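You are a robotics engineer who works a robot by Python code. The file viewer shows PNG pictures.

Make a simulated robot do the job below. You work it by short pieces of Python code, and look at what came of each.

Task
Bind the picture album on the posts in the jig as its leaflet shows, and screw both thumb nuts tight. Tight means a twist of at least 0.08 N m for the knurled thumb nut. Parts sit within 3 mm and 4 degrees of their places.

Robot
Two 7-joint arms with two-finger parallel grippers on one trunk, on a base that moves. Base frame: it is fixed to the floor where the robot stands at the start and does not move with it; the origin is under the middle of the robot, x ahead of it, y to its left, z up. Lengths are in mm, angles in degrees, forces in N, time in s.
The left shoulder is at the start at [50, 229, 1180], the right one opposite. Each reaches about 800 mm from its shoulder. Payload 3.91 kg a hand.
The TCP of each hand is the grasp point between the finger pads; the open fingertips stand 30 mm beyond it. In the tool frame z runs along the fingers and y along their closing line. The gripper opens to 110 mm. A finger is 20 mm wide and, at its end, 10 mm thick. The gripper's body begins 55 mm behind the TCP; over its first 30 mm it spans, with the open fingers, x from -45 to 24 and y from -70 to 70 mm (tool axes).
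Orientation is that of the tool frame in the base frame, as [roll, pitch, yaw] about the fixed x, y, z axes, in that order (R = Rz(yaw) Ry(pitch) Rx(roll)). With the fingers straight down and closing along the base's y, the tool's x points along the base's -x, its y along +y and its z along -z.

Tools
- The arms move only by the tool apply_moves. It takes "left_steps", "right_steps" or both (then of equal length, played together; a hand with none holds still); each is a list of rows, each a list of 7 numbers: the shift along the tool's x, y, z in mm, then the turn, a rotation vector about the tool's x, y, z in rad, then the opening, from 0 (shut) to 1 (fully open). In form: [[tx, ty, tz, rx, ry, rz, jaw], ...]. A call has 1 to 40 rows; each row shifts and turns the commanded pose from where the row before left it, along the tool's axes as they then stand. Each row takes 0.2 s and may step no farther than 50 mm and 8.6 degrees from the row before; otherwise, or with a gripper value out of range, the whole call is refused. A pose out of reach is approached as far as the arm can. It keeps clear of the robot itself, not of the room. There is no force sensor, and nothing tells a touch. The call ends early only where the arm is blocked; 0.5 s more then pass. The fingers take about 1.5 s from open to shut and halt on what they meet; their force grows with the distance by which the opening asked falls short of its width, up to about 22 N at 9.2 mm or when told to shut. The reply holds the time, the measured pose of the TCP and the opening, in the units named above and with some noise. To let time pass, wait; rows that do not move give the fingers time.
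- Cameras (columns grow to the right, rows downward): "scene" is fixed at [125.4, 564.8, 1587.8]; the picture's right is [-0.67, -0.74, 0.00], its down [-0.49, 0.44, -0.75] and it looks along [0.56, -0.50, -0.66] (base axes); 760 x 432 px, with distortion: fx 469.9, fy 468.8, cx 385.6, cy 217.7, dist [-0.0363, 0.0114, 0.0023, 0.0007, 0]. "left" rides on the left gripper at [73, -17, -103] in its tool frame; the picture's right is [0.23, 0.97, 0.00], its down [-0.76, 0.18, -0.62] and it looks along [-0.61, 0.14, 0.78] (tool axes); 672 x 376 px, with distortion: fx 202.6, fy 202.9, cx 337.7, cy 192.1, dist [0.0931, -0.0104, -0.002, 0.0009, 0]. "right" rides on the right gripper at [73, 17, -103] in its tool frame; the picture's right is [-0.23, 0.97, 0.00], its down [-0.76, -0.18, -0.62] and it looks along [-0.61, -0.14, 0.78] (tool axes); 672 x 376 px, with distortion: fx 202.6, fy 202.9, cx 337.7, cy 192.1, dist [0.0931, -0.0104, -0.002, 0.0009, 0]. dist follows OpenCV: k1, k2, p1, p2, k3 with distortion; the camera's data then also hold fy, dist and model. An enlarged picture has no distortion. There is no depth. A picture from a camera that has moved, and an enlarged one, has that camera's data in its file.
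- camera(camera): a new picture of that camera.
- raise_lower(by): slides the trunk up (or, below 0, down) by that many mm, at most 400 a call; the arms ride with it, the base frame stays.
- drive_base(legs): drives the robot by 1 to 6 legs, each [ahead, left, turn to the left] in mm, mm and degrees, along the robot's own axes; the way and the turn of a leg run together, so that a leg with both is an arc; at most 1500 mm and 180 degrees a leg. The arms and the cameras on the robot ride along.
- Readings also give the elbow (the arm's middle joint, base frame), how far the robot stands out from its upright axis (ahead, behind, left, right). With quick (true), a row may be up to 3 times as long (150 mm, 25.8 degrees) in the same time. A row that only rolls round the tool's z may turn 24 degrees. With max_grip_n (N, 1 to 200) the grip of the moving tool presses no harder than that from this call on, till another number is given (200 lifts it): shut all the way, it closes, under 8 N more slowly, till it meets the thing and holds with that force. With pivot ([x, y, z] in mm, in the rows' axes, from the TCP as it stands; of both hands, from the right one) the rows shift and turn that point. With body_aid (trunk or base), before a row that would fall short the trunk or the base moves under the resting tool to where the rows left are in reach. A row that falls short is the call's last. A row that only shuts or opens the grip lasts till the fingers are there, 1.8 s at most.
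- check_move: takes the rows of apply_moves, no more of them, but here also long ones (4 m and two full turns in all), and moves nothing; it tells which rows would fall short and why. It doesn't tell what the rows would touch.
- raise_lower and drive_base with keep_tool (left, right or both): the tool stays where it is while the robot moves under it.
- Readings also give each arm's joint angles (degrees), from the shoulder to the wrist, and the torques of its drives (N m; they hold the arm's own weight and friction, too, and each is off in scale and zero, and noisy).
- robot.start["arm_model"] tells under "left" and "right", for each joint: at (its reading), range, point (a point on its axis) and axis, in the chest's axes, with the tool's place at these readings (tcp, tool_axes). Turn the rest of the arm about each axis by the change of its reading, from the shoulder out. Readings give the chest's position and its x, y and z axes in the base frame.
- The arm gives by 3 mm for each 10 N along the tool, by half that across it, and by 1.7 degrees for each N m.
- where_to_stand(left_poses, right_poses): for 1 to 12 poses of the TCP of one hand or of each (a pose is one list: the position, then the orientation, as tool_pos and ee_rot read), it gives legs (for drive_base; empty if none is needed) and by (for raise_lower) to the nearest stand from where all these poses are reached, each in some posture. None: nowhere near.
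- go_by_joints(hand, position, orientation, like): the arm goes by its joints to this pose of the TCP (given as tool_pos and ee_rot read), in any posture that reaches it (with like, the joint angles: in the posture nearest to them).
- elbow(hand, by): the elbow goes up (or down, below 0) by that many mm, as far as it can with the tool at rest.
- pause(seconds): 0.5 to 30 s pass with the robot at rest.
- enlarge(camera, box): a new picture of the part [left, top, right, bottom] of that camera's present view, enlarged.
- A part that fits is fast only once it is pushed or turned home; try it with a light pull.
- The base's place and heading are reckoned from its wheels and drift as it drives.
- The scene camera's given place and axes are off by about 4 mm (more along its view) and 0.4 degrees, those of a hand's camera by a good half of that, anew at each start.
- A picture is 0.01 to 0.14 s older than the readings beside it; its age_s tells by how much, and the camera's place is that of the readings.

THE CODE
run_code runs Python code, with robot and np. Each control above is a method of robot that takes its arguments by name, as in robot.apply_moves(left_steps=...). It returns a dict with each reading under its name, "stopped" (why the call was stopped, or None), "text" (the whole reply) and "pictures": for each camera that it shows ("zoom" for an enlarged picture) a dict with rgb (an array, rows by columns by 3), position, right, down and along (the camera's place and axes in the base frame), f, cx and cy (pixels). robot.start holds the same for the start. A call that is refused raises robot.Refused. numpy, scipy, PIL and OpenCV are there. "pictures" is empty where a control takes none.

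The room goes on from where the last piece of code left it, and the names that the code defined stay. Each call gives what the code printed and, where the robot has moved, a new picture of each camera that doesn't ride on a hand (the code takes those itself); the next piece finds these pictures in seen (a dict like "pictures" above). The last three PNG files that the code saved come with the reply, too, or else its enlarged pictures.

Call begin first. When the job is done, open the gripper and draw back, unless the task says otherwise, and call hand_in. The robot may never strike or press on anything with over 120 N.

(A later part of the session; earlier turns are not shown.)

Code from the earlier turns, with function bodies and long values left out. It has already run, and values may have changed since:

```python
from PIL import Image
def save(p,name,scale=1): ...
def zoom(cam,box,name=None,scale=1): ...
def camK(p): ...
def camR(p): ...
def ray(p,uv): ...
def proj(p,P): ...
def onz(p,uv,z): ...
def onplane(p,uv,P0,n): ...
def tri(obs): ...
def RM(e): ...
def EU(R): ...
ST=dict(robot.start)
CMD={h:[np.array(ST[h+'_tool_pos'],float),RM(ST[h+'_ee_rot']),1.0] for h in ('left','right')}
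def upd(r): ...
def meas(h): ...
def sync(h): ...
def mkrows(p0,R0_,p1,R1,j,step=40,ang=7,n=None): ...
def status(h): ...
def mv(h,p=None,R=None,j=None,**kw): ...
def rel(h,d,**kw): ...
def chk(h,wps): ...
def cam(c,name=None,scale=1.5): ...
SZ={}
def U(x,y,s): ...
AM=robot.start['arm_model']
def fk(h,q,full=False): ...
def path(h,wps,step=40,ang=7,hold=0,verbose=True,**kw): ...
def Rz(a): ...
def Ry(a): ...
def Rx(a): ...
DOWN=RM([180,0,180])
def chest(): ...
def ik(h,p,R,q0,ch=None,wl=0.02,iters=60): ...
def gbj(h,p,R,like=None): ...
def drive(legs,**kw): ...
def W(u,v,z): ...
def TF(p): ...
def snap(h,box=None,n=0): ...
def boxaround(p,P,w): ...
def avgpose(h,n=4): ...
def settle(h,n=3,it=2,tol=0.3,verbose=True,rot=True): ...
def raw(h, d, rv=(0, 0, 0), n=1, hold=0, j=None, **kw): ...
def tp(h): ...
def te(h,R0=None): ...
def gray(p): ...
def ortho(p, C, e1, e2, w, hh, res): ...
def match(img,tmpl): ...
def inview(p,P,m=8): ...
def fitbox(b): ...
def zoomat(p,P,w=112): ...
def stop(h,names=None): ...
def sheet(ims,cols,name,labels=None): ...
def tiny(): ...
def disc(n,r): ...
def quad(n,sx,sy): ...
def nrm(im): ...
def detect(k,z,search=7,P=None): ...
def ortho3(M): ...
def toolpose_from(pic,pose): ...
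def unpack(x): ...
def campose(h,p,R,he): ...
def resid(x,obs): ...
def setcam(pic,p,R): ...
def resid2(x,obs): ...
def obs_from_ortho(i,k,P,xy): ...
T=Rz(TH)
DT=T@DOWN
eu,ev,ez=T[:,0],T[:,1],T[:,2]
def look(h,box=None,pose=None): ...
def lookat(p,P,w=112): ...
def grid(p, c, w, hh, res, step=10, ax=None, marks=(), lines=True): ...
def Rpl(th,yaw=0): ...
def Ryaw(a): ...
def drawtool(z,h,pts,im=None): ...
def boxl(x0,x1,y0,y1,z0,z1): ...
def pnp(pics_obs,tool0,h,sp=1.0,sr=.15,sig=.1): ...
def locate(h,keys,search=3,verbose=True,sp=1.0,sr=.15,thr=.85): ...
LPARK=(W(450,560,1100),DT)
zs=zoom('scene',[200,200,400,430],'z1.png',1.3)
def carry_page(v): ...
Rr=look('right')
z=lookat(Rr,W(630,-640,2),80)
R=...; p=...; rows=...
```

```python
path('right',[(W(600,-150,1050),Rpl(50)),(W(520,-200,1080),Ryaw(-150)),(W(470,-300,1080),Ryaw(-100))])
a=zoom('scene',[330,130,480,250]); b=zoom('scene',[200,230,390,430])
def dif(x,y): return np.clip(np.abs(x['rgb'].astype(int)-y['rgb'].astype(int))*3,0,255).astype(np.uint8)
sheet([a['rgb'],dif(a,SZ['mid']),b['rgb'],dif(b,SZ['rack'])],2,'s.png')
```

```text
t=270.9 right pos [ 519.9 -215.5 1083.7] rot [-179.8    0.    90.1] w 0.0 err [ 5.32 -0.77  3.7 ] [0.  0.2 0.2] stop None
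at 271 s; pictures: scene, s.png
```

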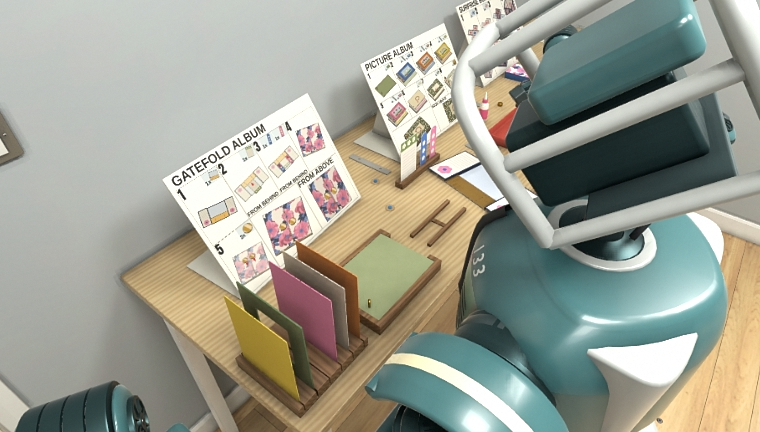

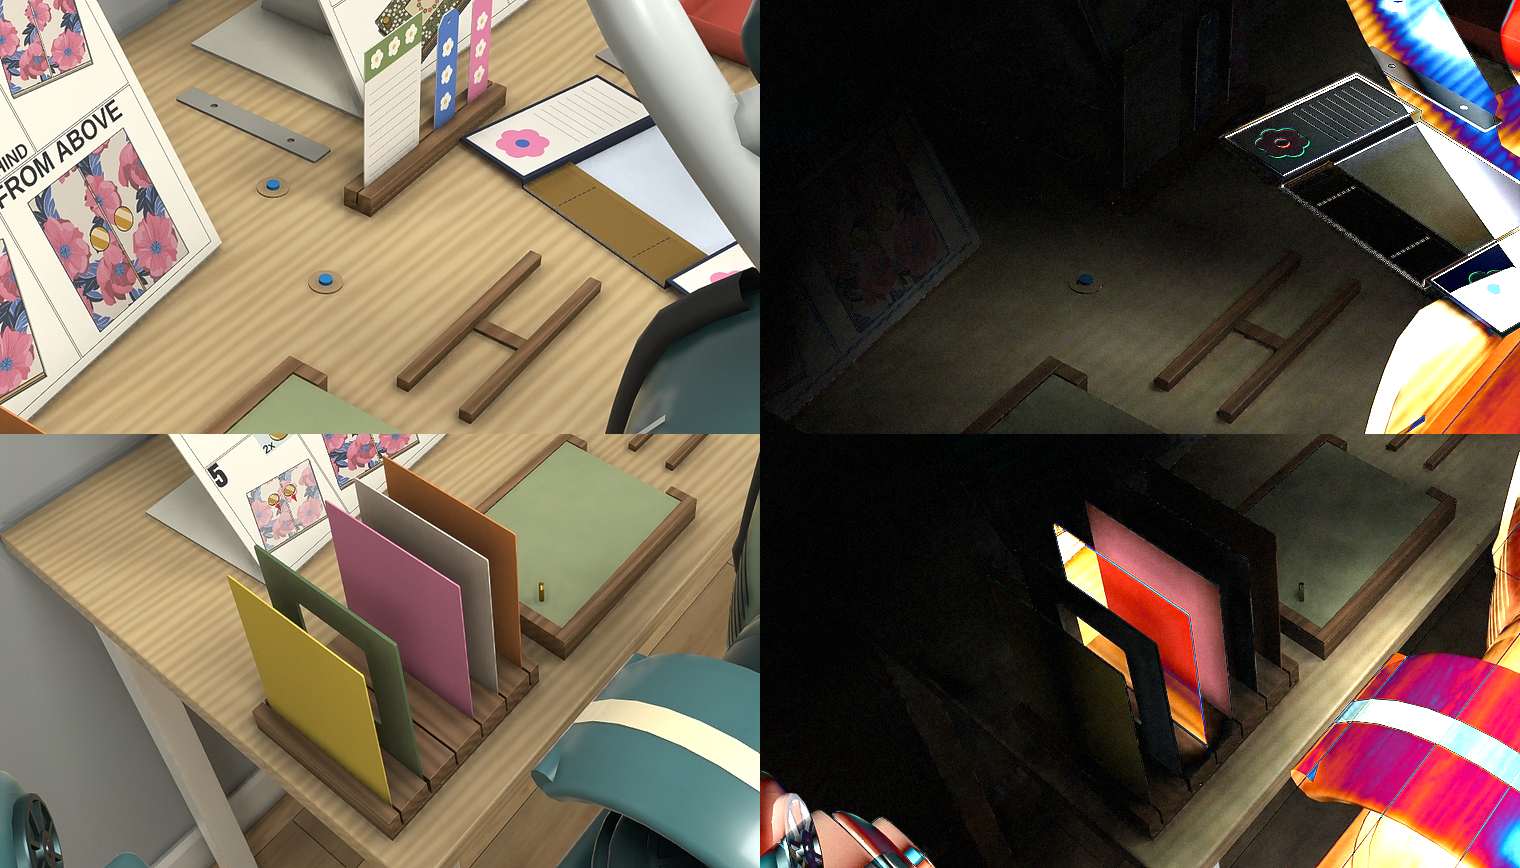

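```python
for k,uv,v in (('pink',(571,246),221.5),('beige',(604,215),190.5),('green',(502,311),288.5),('yellow',(465,347),317.5),('blue top',(532,242),253.5),('blue bot',(556,412),253.5)):
    print(k,TF(onplane(zs,U(*uv,1.3),W(0,v,0),ev)))
import os,glob
print(os.getcwd(),len(glob.glob('*')))
Image.fromarray(zs['rgb'][60:340,240:500]).resize((1040,1120),Image.LANCZOS).save('s.png')
```

```text
pink [ 572.74  221.5  1008.53]
beige [ 571.93  190.5  1010.59]
green [ 565.33  288.5  1019.15]
yellow [ 567.27  317.5  1014.23]
blue top [ 571.09  253.5  1045.14]
blue bot [573.98 253.5  852.04]
/workdir/runs/start0 12
at 271 s; pictures: s.png
```

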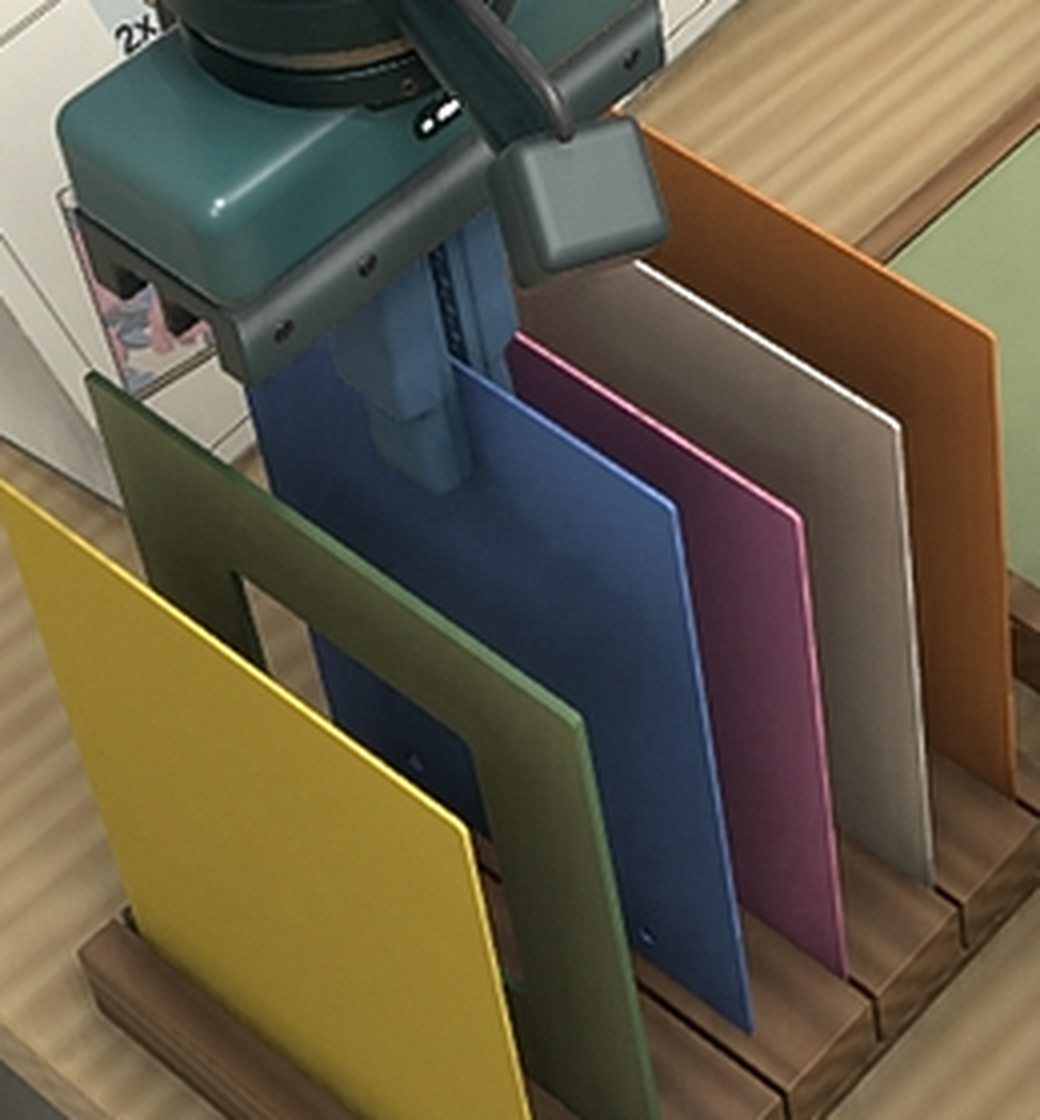

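```python
path('right',[(W(560,-100,1100),Ryaw(-50)),(W(647,100,1100),DT),(W(647,220.5,1100),DT,14/110),(W(647,220.5,1040),DT)],hold=2)
mv('right',W(647,220.5,985),step=10)
sb=[235,235,355,335]
def toph(z,ref,uv):
    x,y=uv; t=ref['rgb'][y-15:y+16,x-15:x+16]; dx,dy,m=match(z['rgb'][max(0,y-60):y+61,x-60:x+61],t); return np.array([dx,dy,m])
s0=zoom('scene',[290,270,370,350]); 
mv('right',None,None,0.0,hold=2)
s1=zoom('scene',[290,270,370,350]); 
mv('right',W(647,220.5,993),step=4)
s2=zoom('scene',[290,270,370,350]); r2=lookat(look('right'),W(600,221,1009),200)
ws=[]
for i in range(6):
    upd(robot.pause(seconds=4)); ws.append(ST['right_gripper_width'])
s3=zoom('scene',[290,270,370,350]); r3=lookat(look('right'),W(600,221,1009),200); print(ws)
sheet([s2['rgb'],dif(s2,s3),r2['rgb'],dif(r2,r3)],2,'s.png')
```

```text
t=276.4 right pos [ 599.5  327.5 1040. ] rot [ 179.9    0.1 -169.7] w 13.9 err [ 0.04 -0.95  0.  ] [ 0.12 -0.08  0.4 ] stop None
t=278.0 right pos [600.3 325.3 985.2] rot [-180.     0.1 -169.7] w 13.9 err [ 0.84 -3.15  0.2 ] [ 0.02 -0.1   0.4 ] stop None
t=279.2 right pos [599.  327.9 985.7] rot [ 179.3    0.1 -169.7] w 2.9 err [-0.46 -0.55  0.7 ] [0.71 0.02 0.4 ] stop None
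t=279.9 right pos [600.2 327.4 993.5] rot [ 179.2    0.1 -169.7] w 2.9 err [ 0.74 -1.05  0.5 ] [0.81 0.04 0.4 ] stop None
[2.9, 2.9, 2.9, 2.9, 2.9, 2.9]
at 304 s; pictures: scene, s.png
```

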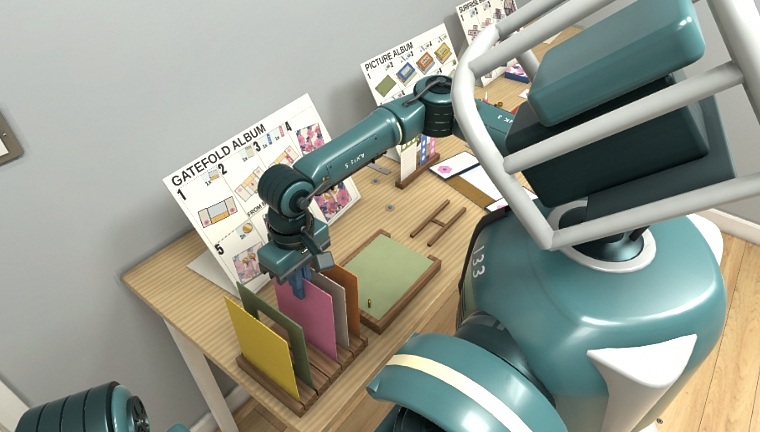

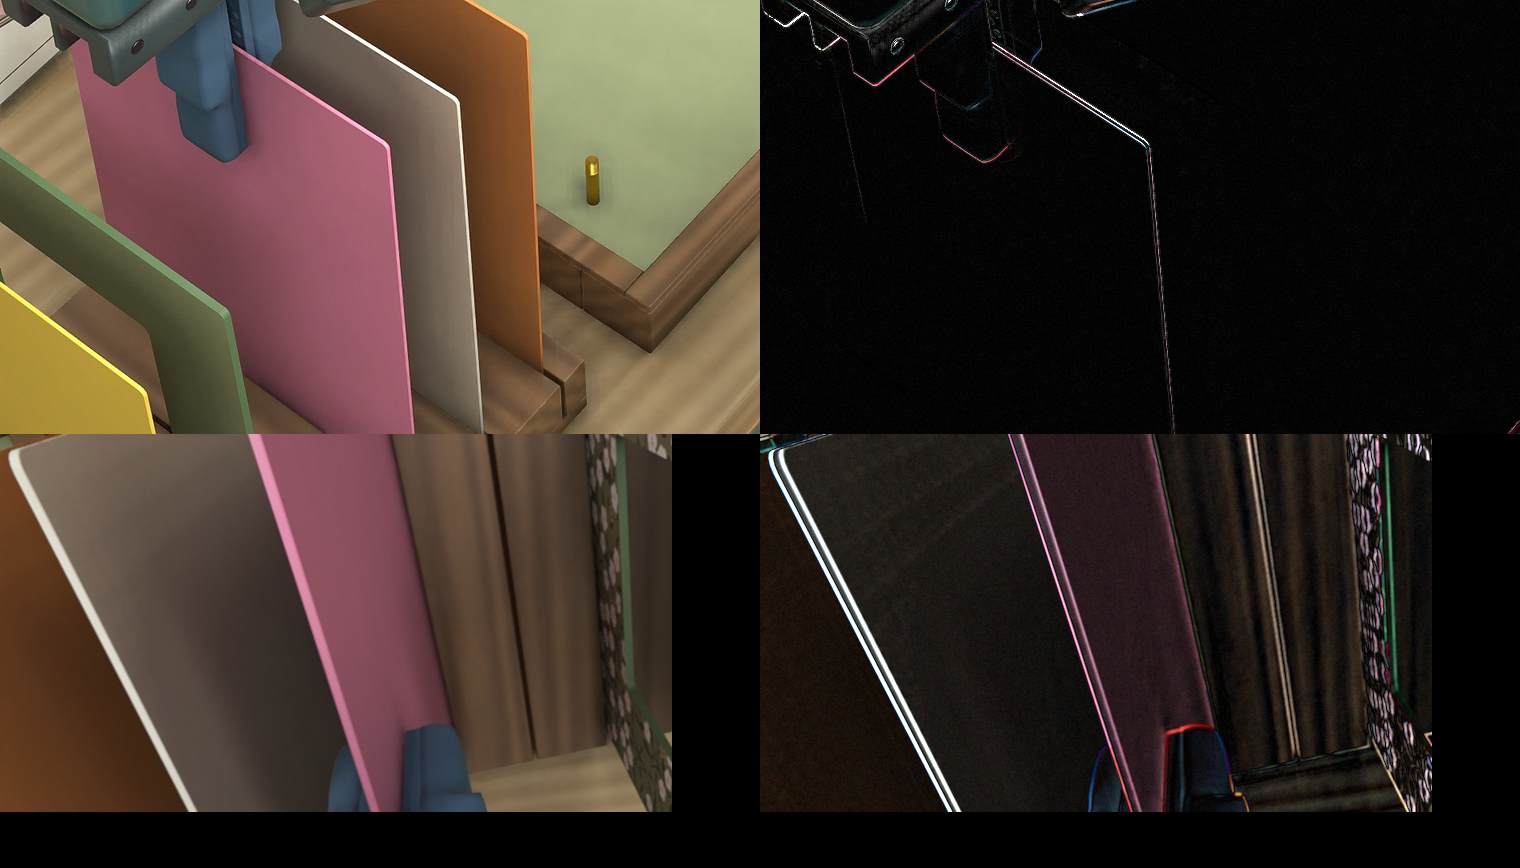

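```python
mv('right',W(647,221,1015),step=5)
mv('right',W(647,238,1015),step=5,hold=2)
BX=[250,20,450,132]
def hp(): return snap('right',BX)
h0=hp(); upd(robot.pause(seconds=15)); h1=hp()
path('right',[(None,Ryaw(-18)),(None,Ryaw(18)),(None,Ryaw(-18)),(None,Ryaw(18)),(None,Ryaw(-18)),(None,Ryaw(0))],ang=6,hold=2); h2=hp()
path('right',[(W(647,220,1015),),(W(647,256,1015),),(W(647,220,1015),),(W(647,256,1015),),(W(647,238,1015),)],step=18,hold=2); h3=hp()
sheet([h0['rgb'],dif(h0,h1),dif(h1,h2),dif(h2,h3)],2,'s.png')
```

```text
t=305.4 right pos [ 598.4  325.6 1015.1] rot [-180.     0.1 -169.6] w 3.0 err [-0.97 -3.35  0.1 ] [ 0.02 -0.1   0.5 ] stop None
t=306.9 right pos [ 595.5  343.3 1017.9] rot [-180.     0.1 -169.6] w 3.0 err [-0.95 -2.39  2.9 ] [ 0.02 -0.1   0.5 ] stop None
t=329.6 right pos [ 596.8  343.5 1017.4] rot [-179.9    0.  -169.8] w 3.0 err [ 0.35 -2.19  2.4 ] [-0.1  -0.02  0.3 ] stop None
t=331.8 right pos [ 597.1  344.2 1016.9] rot [-179.9    0.  -169.8] w 3.0 err [ 0.65 -1.49  1.9 ] [-0.1  -0.02  0.3 ] stop None
at 332 s; pictures: scene, s.png
```

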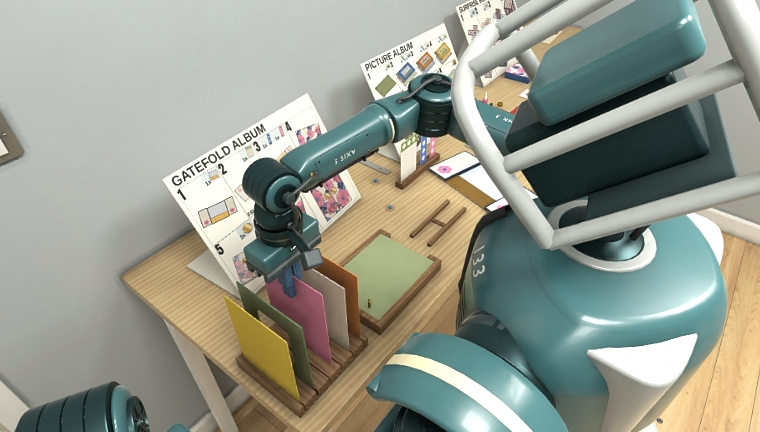

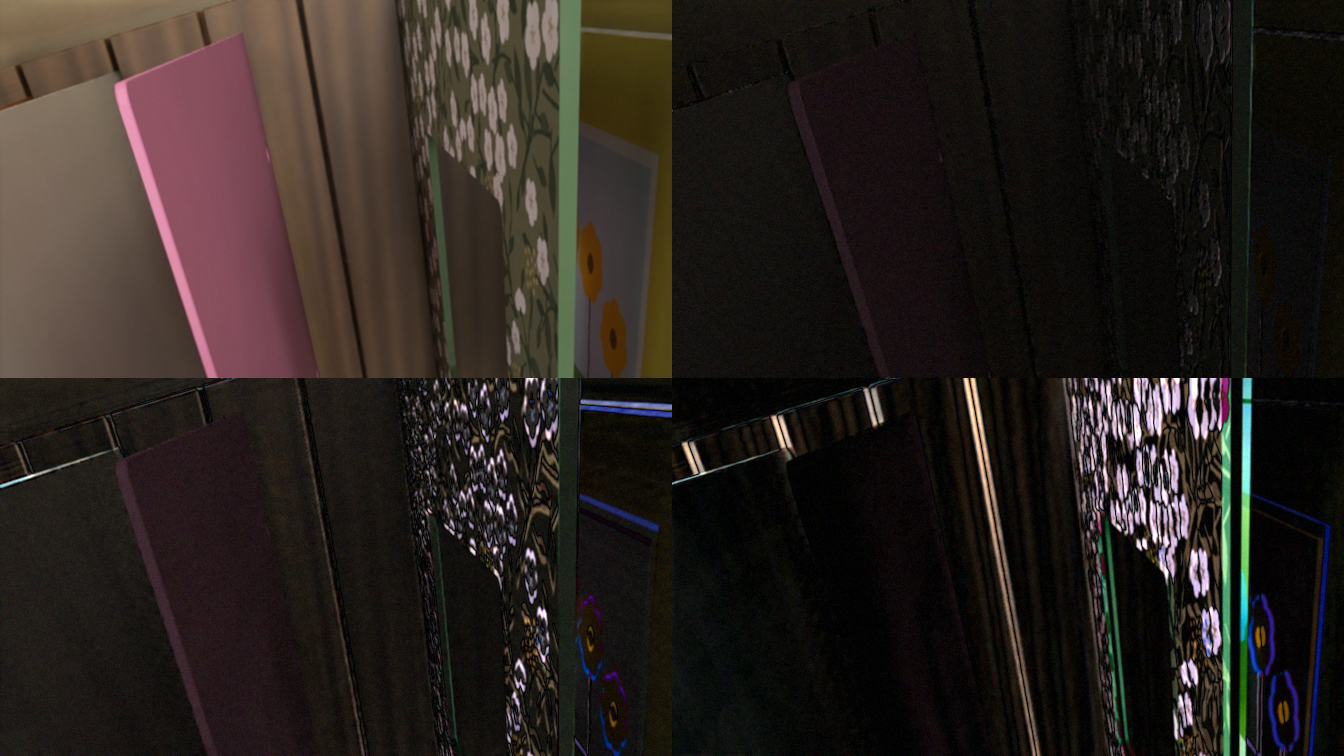

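```python
q=setcam(h0,np.zeros(3),np.eye(3))
for uv,y in (((122,85),1.0),((244,34),1.75)):
    print(onplane(q,uv,[0,y,0],[0,1,0]))
s4=zoom('scene',[270,250,370,400]); save(s4,'z1.png',1.5)
print(ST['text'])
```

```text
[ 71.15   1.   -15.12]
[ 71.2    1.75 186.69]
time: 331.8
left_tool_pos: [347.5, 628.4, 1098.8]
left_ee_rot: [179.9, 0.2, -170.1]
left_gripper_width: 109.9
left_joint angles: [90.6, 110.2, -63.9, 135.3, 109.3, -108.4, 28.7]
left_joint torques: [1.55, -0.14, 4.4, -2.27, 0.05, 0.03, -0.01]
left_elbow: [73.7, 702.8, 1188.2]
right_tool_pos: [597.1, 344.2, 1016.9]
right_ee_rot: [-179.9, 0.0, -169.8]
right_gripper_width: 3.0
right_joint angles: [98.2, -0.8, -94.7, 81.9, -81.3, 86.5, -98.6]
right_joint torques: [8.79, 1.82, 5.38, -1.04, 0.1, -0.04, -0.05]
right_elbow: [585.5, 46.6, 1222.7]
right joints allow a turn about the tool's z of: [290.0, -70.0]
trunk travel left (down, up): [-400.0, 103.0]
robot x, y, heading: [199.6, 185.7, 9.5]
stands out: [463.0, 295.0, 591.0, 295.0]
chest position: [199.6, 188.2, 1179.3]
chest axes: [[0.9862, 0.1655, 0.0], [-0.1655, 0.9862, -0.0004], [0.0, 0.0004, 1.0]]
at 332 s; pictures: z1.png
```

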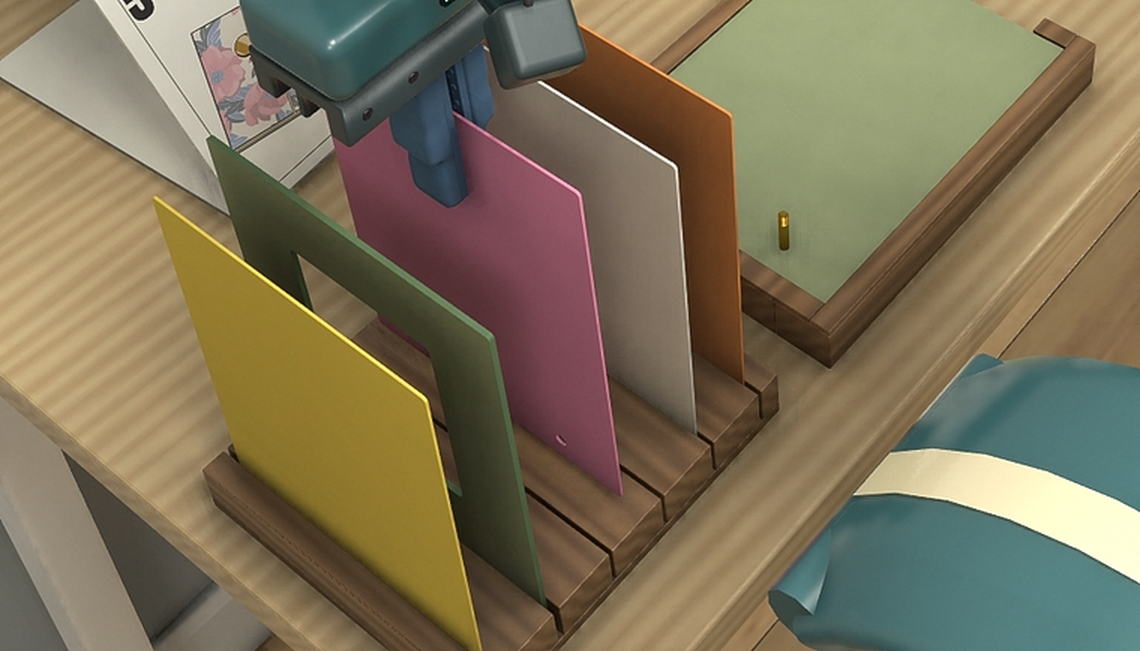

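```python
mv('right',W(647,230,1012),step=6,hold=2)
def slotview():
    p=look('right'); z=lookat(p,W(585,225,825),112); tpz,R=p['tool']
    print('tool',TF(tpz),'page bottom corner',TF(tpz+R@np.array([72,1,178])))
    return z
z=slotview()
sheet([z['rgb'],grid(z,(590,225,822),70,70,.125,5,lines=False)],2,'s.png')
```

```text
t=332.6 right pos [ 598.3  336.6 1012.5] rot [-179.9    0.  -169.8] w 3.0 err [ 0.48 -1.21  0.5 ] [-0.1  -0.02  0.3 ] stop None
tool [ 647.41  228.26 1012.65] page bottom corner [575.37 228.75 834.67]
at 333 s; pictures: scene, s.png
```

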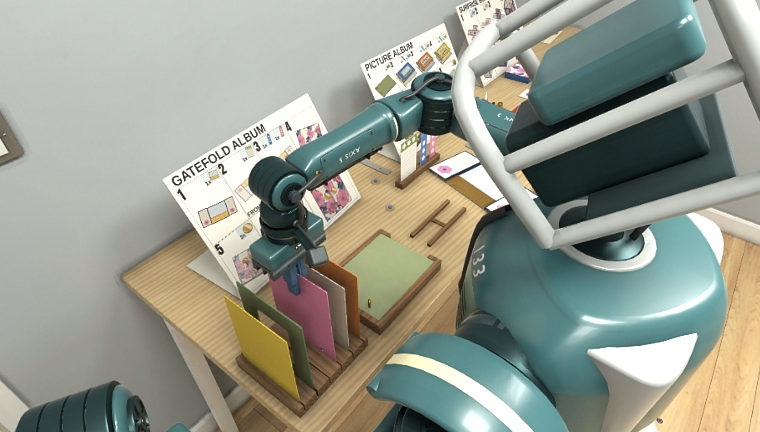

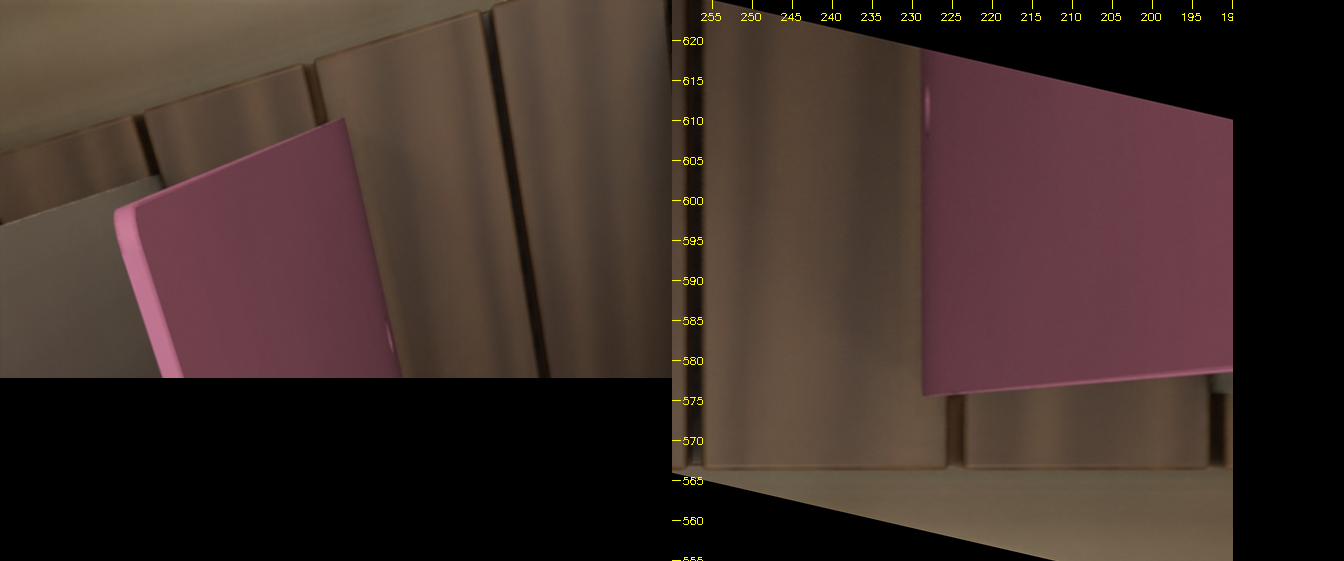

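```python
mv('right',W(647,226,1007),step=3,hold=2)
z=slotview()
sheet([z['rgb'],grid(z,(590,225,826),40,60,.1,2,lines=False)],2,'s.png')
```

```text
t=333.7 right pos [ 598.4  332.9 1008.4] rot [-179.9    0.  -169.8] w 3.0 err [-0.11 -0.97  1.4 ] [-0.1  -0.02  0.3 ] stop None
tool [ 646.98  224.45 1008.69] page bottom corner [574.89 224.92 830.73]
at 334 s; pictures: scene, s.png
```

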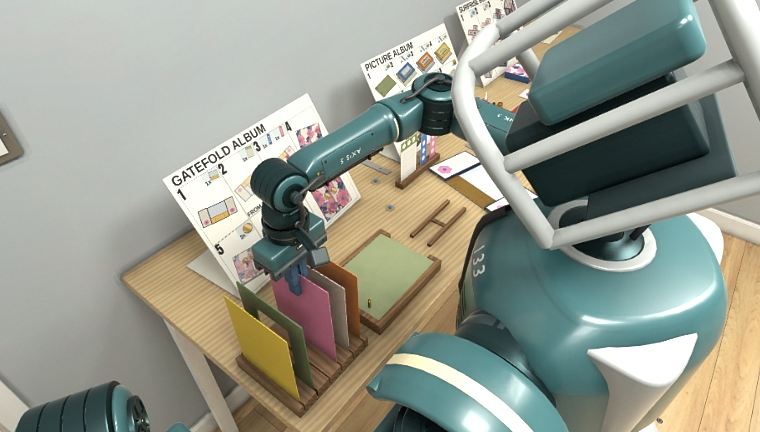

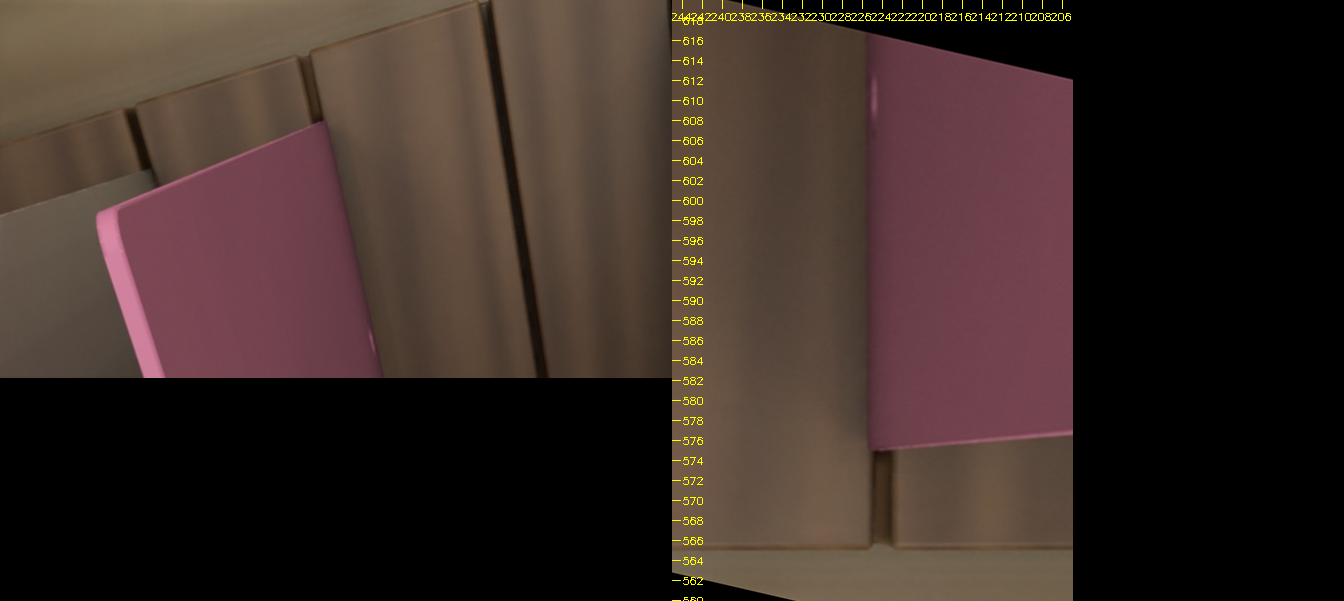

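```python
mv('right',W(647,225.1,1004),step=1.5,hold=2)
z=slotview(); a=grid(z,(590,225,826),40,60,.1,5,lines=False)
mv('right',W(647,225.1,1000),step=1.5,hold=2); print(ST['right_joint torques'])
z=slotview()
sheet([a,grid(z,(590,225,826),40,60,.1,5,lines=False)],2,'s.png')
```

```text
t=334.8 right pos [ 599.6  331.1 1008.2] rot [ 179.9    0.  -169.8] w 3.0 err [ 0.94 -1.89  4.2 ] [0.1  0.02 0.3 ] stop None
tool [ 647.43  223.17 1007.63] page bottom corner [575.64 224.08 829.54]
t=335.9 right pos [ 599.6  330.8 1008. ] rot [ 179.8    0.1 -169.8] w 3.0 err [ 0.94 -2.19  8.  ] [ 0.21 -0.06  0.3 ] stop None
[5.83, 2.42, 1.99, -0.54, -0.44, -0.17, 0.05]
tool [ 647.4   222.96 1007.47] page bottom corner [575.86 224.17 829.28]
at 336 s; pictures: scene, s.png
```

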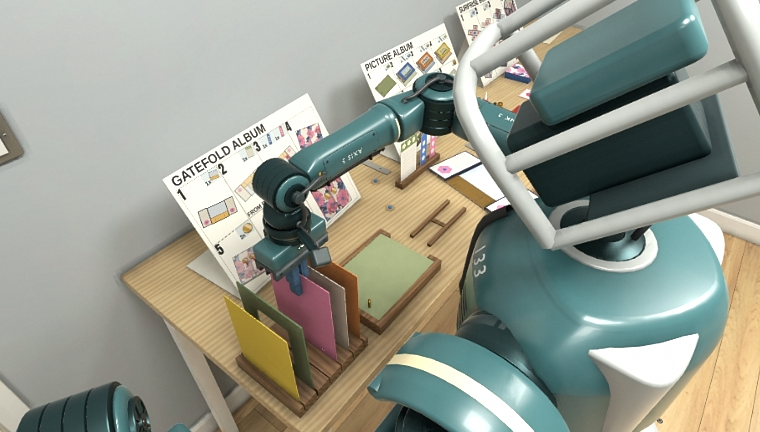

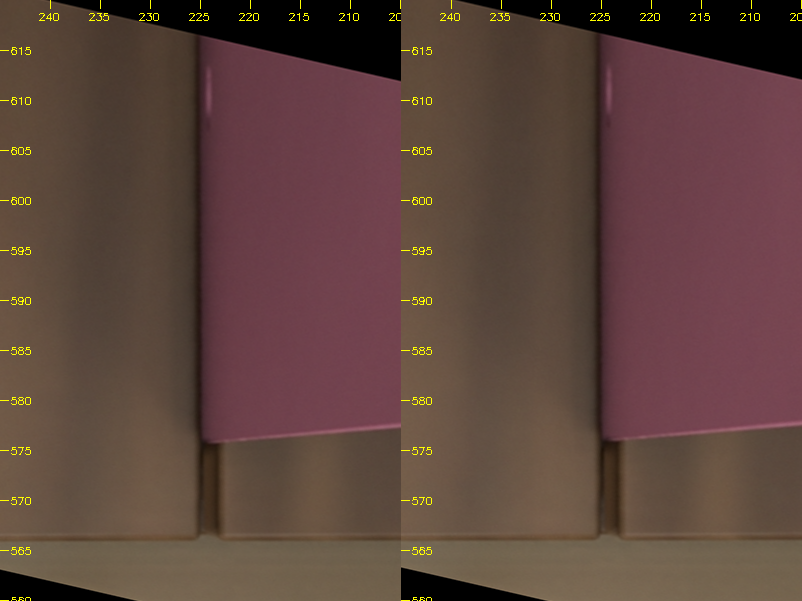

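```python
mv('right',W(647,225.1,1006),step=3,hold=1)
raw('right',(0,0,0),(0,0,-.6),hold=2); status('right')
z=slotview(); a=grid(z,(590,225,828),40,60,.1,5,lines=False)
mv('right',W(647,225.1,1004),step=1.5,hold=2); print(ST['right_joint torques'])
p=look('right'); z2=lookat(p,W(690,225,828),112)
z=slotview()
sheet([a,grid(z,(590,225,828),40,60,.1,5,lines=False),grid(z2,(690,225,828),40,90,.15,5,lines=False)],3,'s.png')
```

```text
t=336.6 right pos [ 598.9  330.6 1008.1] rot [-179.9    0.1 -169.8] w 3.0 err [ 0.24 -2.39  2.1 ] [-0.08 -0.12  0.3 ] stop None
t=337.3 right pos [ 598.9  330.6 1007.7] rot [-179.9    0.  -170.3] w 3.0 err [ 0.24 -2.39  1.7 ] [-0.1  -0.02 -0.2 ] stop None
tool [ 647.23  223.23 1007.31] page bottom corner [575.21 224.31 829.31]
t=338.2 right pos [ 599.2  330.9 1007.4] rot [-179.9    0.1 -170.3] w 3.0 err [ 0.54 -2.09  3.4 ] [-0.08 -0.12 -0.2 ] stop None
[8.22, 2.17, 4.38, -0.56, -0.17, -0.18, -0.02]
tool [ 647.25  223.08 1007.36] page bottom corner [575.7  224.04 829.17]
at 338 s; pictures: scene, s.png
```

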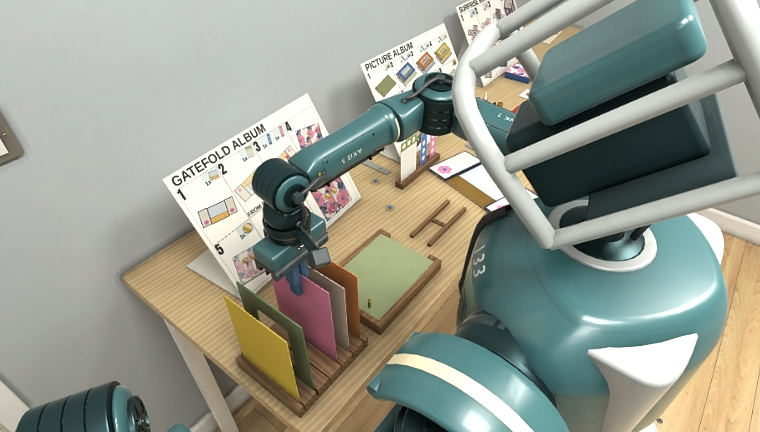

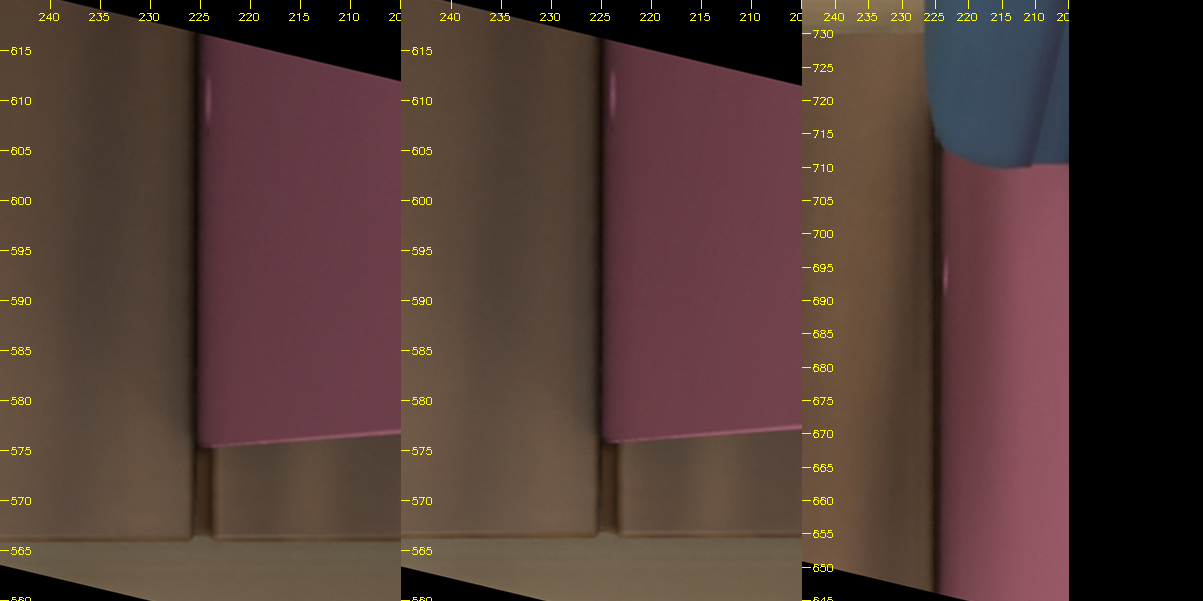

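```python
mv('right',W(647,225.1,1005.5),step=3,hold=1)
for v in (225.8,226.5,227.2):
    mv('right',W(647,v,1005),hold=2)
    if tp('right')[2]<1006.3: break
z=slotview(); print(ST['right_joint torques'])
sheet([grid(z,(590,225,828),40,60,.1,5,lines=False)],1,'s.png')
```

```text
t=338.7 right pos [ 599.3  331.  1007.4] rot [-179.9    0.1 -170.3] w 3.0 err [ 0.64 -1.99  1.9 ] [-0.08 -0.12 -0.2 ] stop None
t=339.4 right pos [ 599.2  333.1 1008.4] rot [-179.9    0.  -170.3] w 3.0 err [ 0.66 -0.58  3.4 ] [-0.1  -0.02 -0.2 ] stop None
t=340.1 right pos [ 599.   332.6 1007. ] rot [-179.8    0.1 -170.3] w 3.0 err [ 0.58 -1.77  2.  ] [-0.18 -0.13 -0.2 ] stop None
t=340.8 right pos [ 598.6  332.7 1006.7] rot [-179.6    0.1 -170.3] w 3.0 err [ 0.3  -2.35  1.7 ] [-0.38 -0.17 -0.2 ] stop None
tool [ 647.45  225.39 1006.52] page bottom corner [575.74 225.37 828.4 ]
[7.81, 2.24, 4.69, 0.04, 0.13, -0.48, -0.05]
at 341 s; pictures: scene, s.png
```

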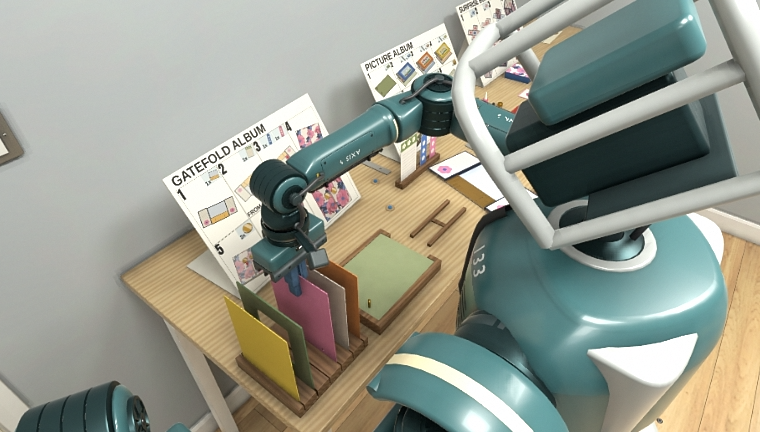

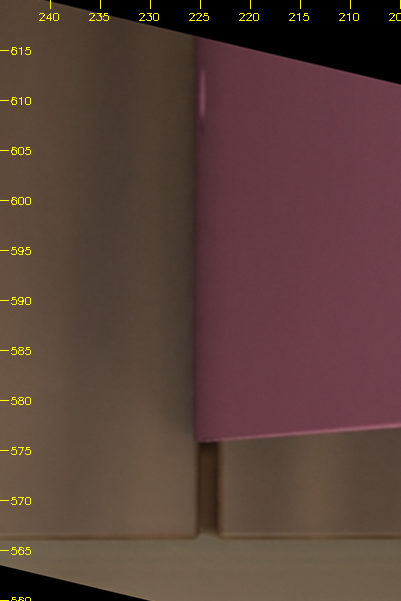

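```python
mv('right',W(647,225.8,1000),step=2,hold=1)
if tp('right')[2]<1003.5:
    mv('right',W(647,225.3,985),step=3,hold=2)
    mv('right',None,None,14/110,hold=2)
    mv('right',W(647,224,1080),step=12)
    p=look('right'); Image.fromarray(grid(lookat(p,W(620,235,1001),330),(630,235,1001),200,140,.3,20,lines=False)).save('s.png')
```

```text
t=341.7 right pos [ 599.1  332.7 1007.3] rot [-180.     0.1 -170.4] w 3.0 err [ 0.56 -0.98  7.3 ] [ 0.02 -0.1  -0.3 ] stop None
at 342 s; pictures: scene
```

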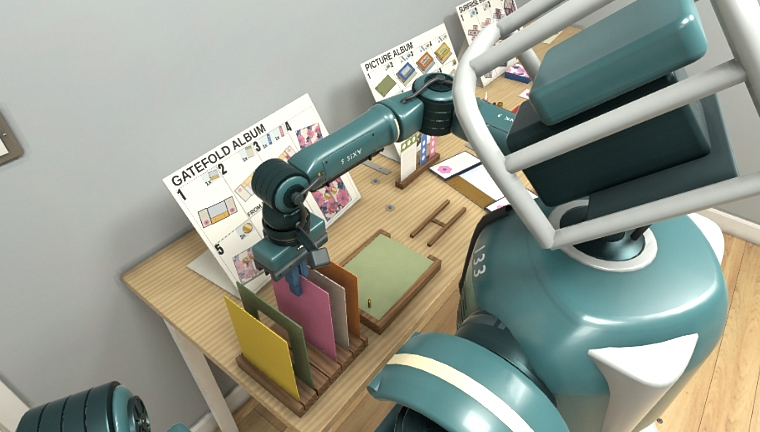

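```python
mv('right',W(647,225.8,1012),step=4,hold=1)
Rp=T@Ry(-3)@DOWN   # near (-u) corner lower
print(TF(Rp@np.array([72,1,179])),TF(Rp@np.array([-72,1,179])))
mv('right',W(638,225.6,1012),Rp,hold=2)
z=slotview(); p=look('right'); z2=lookat(p,W(690,225,828),112)
sheet([grid(z,(590,225,828),30,60,.1,5,lines=False),grid(z2,(690,225,828),40,90,.15,5,lines=False)],2,'s.png')
```

```text
t=342.6 right pos [ 598.3  332.1 1013.2] rot [-179.9    0.  -170.3] w 3.0 err [-0.24 -1.58  1.2 ] [-0.1  -0.02 -0.2 ] stop None
[ -62.53    1.   -182.52] [  81.27    1.   -174.99]
t=343.3 right pos [ 588.4  329.1 1014.6] rot [ 179.7    3.1 -170.3] w 3.0 err [-1.31 -2.83  2.6 ] [ 0.31 -0.05 -0.18] stop None
tool [ 637.45  223.86 1014.22] page bottom corner [575.   225.89 832.66]
at 343 s; pictures: scene, s.png
```

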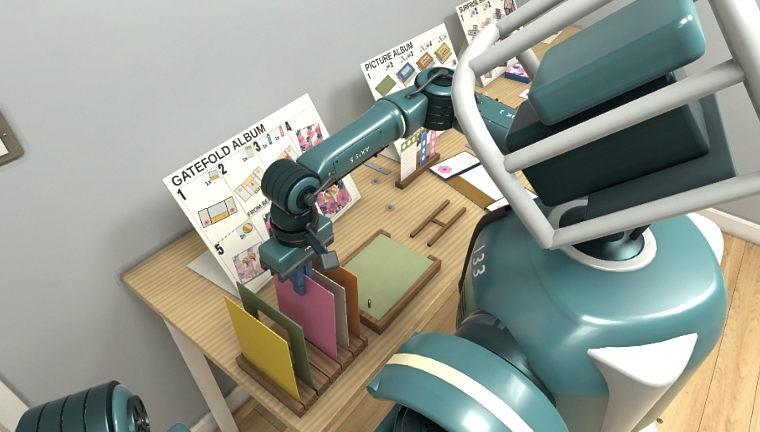

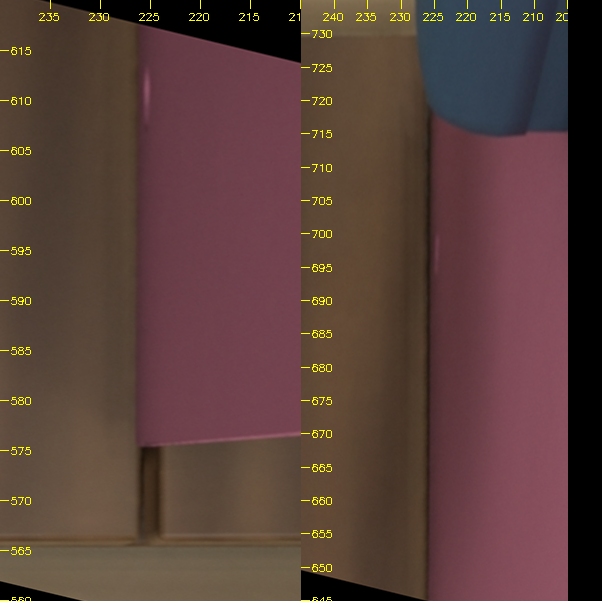

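```python
mv('right',W(638,225.0,1009.5),step=1.5,hold=2)
z=slotview(); a=grid(z,(590,225,828),30,60,.1,5,lines=False)
mv('right',W(638,225.0,1005.5),step=1.5,hold=2)
z=slotview(); p=look('right'); z2=lookat(p,W(690,225,828),112); print(ST['right_joint torques'])
sheet([a,grid(z,(590,225,828),30,60,.1,5,lines=False),grid(z2,(690,225,828),40,90,.15,5,lines=False)],3,'s.png')
```

```text
t=344.2 right pos [ 589.2  330.1 1010.9] rot [ 179.9    2.9 -170.2] w 3.0 err [-0.62 -1.24  1.4 ] [ 0.08  0.12 -0.09] stop None
tool [ 637.6   224.25 1010.72] page bottom corner [574.82 225.69 829.27]
t=345.5 right pos [ 589.5  331.1 1010.8] rot [ 179.8    2.7 -170.5] w 3.0 err [-0.32 -0.24  5.3 ] [ 0.15  0.33 -0.39] stop None
tool [ 637.93  224.08 1010.38] page bottom corner [574.35 226.28 829.21]
[6.72, 1.5, 3.0, 0.77, 0.11, -0.18, 0.02]
at 346 s; pictures: scene, s.png
```

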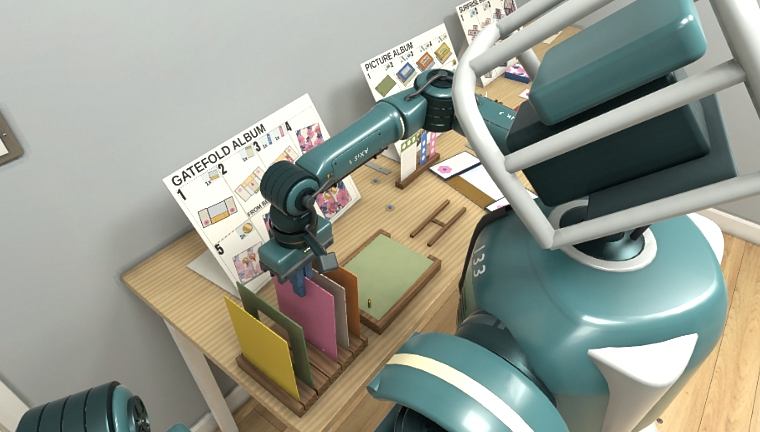

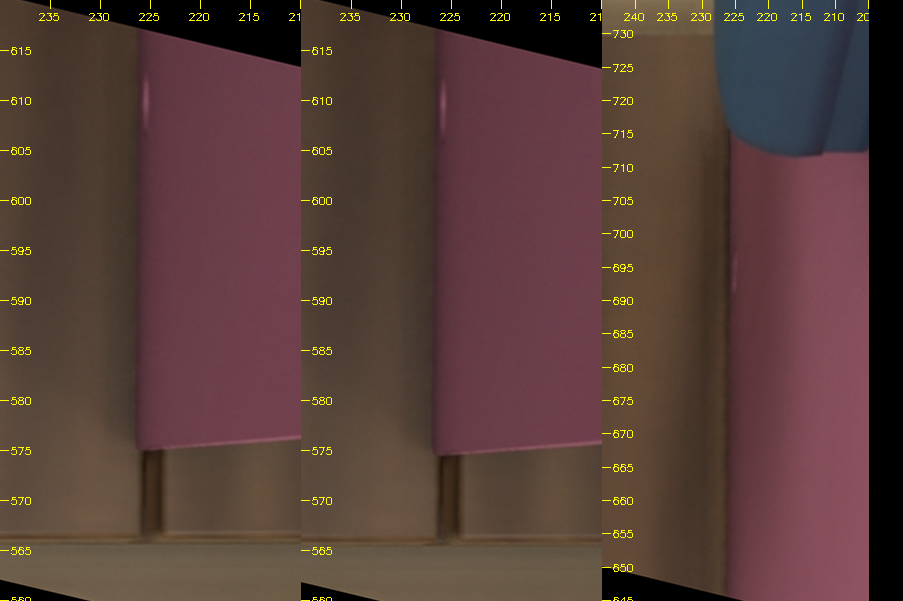

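```python
mv('right',W(638,225.0,1008),step=3,hold=1)
for v in (224.3,223.6,222.9,222.2):
    mv('right',W(638,v,1007.5),hold=2)
    if tp('right')[2]<1009.2: break
z=slotview(); print(ST['right_joint torques'])
sheet([grid(z,(590,225,828),30,60,.1,5,lines=False)],1,'s.png')
```

```text
t=346.0 right pos [ 588.1  328.6 1010.8] rot [ 179.9    3.  -170.4] w 3.0 err [-1.72 -2.74  2.8 ] [ 0.1   0.02 -0.29] stop None
t=346.7 right pos [ 589.7  328.5 1010.1] rot [ 179.8    2.9 -170.5] w 3.0 err [-0.24 -2.15  2.6 ] [ 0.18  0.13 -0.39] stop None
t=347.4 right pos [ 590.1  328.3 1010. ] rot [ 179.8    2.8 -170.5] w 3.0 err [ 0.04 -1.66  2.5 ] [ 0.16  0.23 -0.39] stop None
t=348.1 right pos [ 589.   327.7 1010.9] rot [ 179.8    2.7 -170.5] w 3.0 err [-1.18 -1.57  3.4 ] [ 0.15  0.33 -0.39] stop None
t=348.8 right pos [ 590.   328.  1010.6] rot [ 179.7    2.8 -170.6] w 3.0 err [-0.3  -0.58  3.1 ] [ 0.26  0.25 -0.48] stop None
tool [ 637.42  221.91 1011.03] page bottom corner [574.16 224.44 829.76]
[8.1, 2.36, 4.1, -0.23, -0.2, 0.24, -0.05]
at 349 s; pictures: scene, s.png
```

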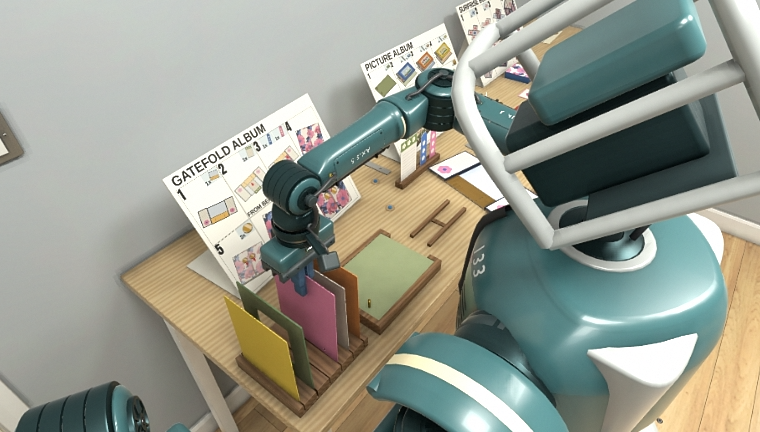

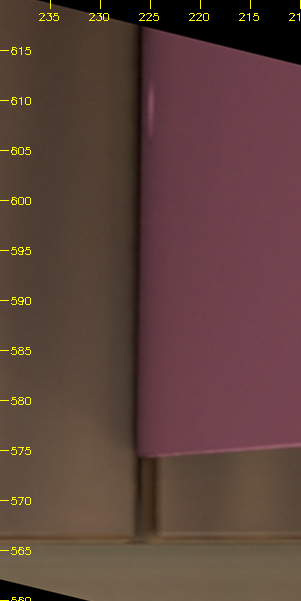

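```python
ims=[]
for v,zz in ((222.2,1009),(221.6,1008.5),(221.0,1008.5)):
    mv('right',W(638,v,zz),hold=2)
    z=slotview(); ims.append(grid(z,(580,225,828),16,30,.05,2,lines=False))
s4=zoom('scene',[315,340,355,372]); save(s4,'z1.png',1)
sheet(ims,3,'s.png')
```

```text
t=349.5 right pos [ 590.3  327.8 1010.4] rot [ 179.7    2.9 -170.5] w 3.0 err [ 0.   -0.78  1.4 ] [ 0.28  0.15 -0.38] stop None
tool [ 637.73  221.7  1010.8 ] page bottom corner [574.77 224.04 829.42]
t=350.2 right pos [ 590.8  326.7 1010. ] rot [ 179.6    2.9 -170.6] w 3.0 err [ 0.4  -1.29  1.5 ] [ 0.38  0.17 -0.48] stop None
tool [ 637.64  220.31 1010.  ] page bottom corner [574.77 223.25 828.59]
t=350.9 right pos [ 590.6  326.8 1010. ] rot [ 179.6    3.  -170.4] w 3.2 err [ 0.1 -0.6  1.5] [ 0.39  0.07 -0.28] stop None
tool [ 637.54  220.51 1010.  ] page bottom corner [574.9  223.26 828.52]
at 351 s; pictures: scene, z1.png, s.png
```

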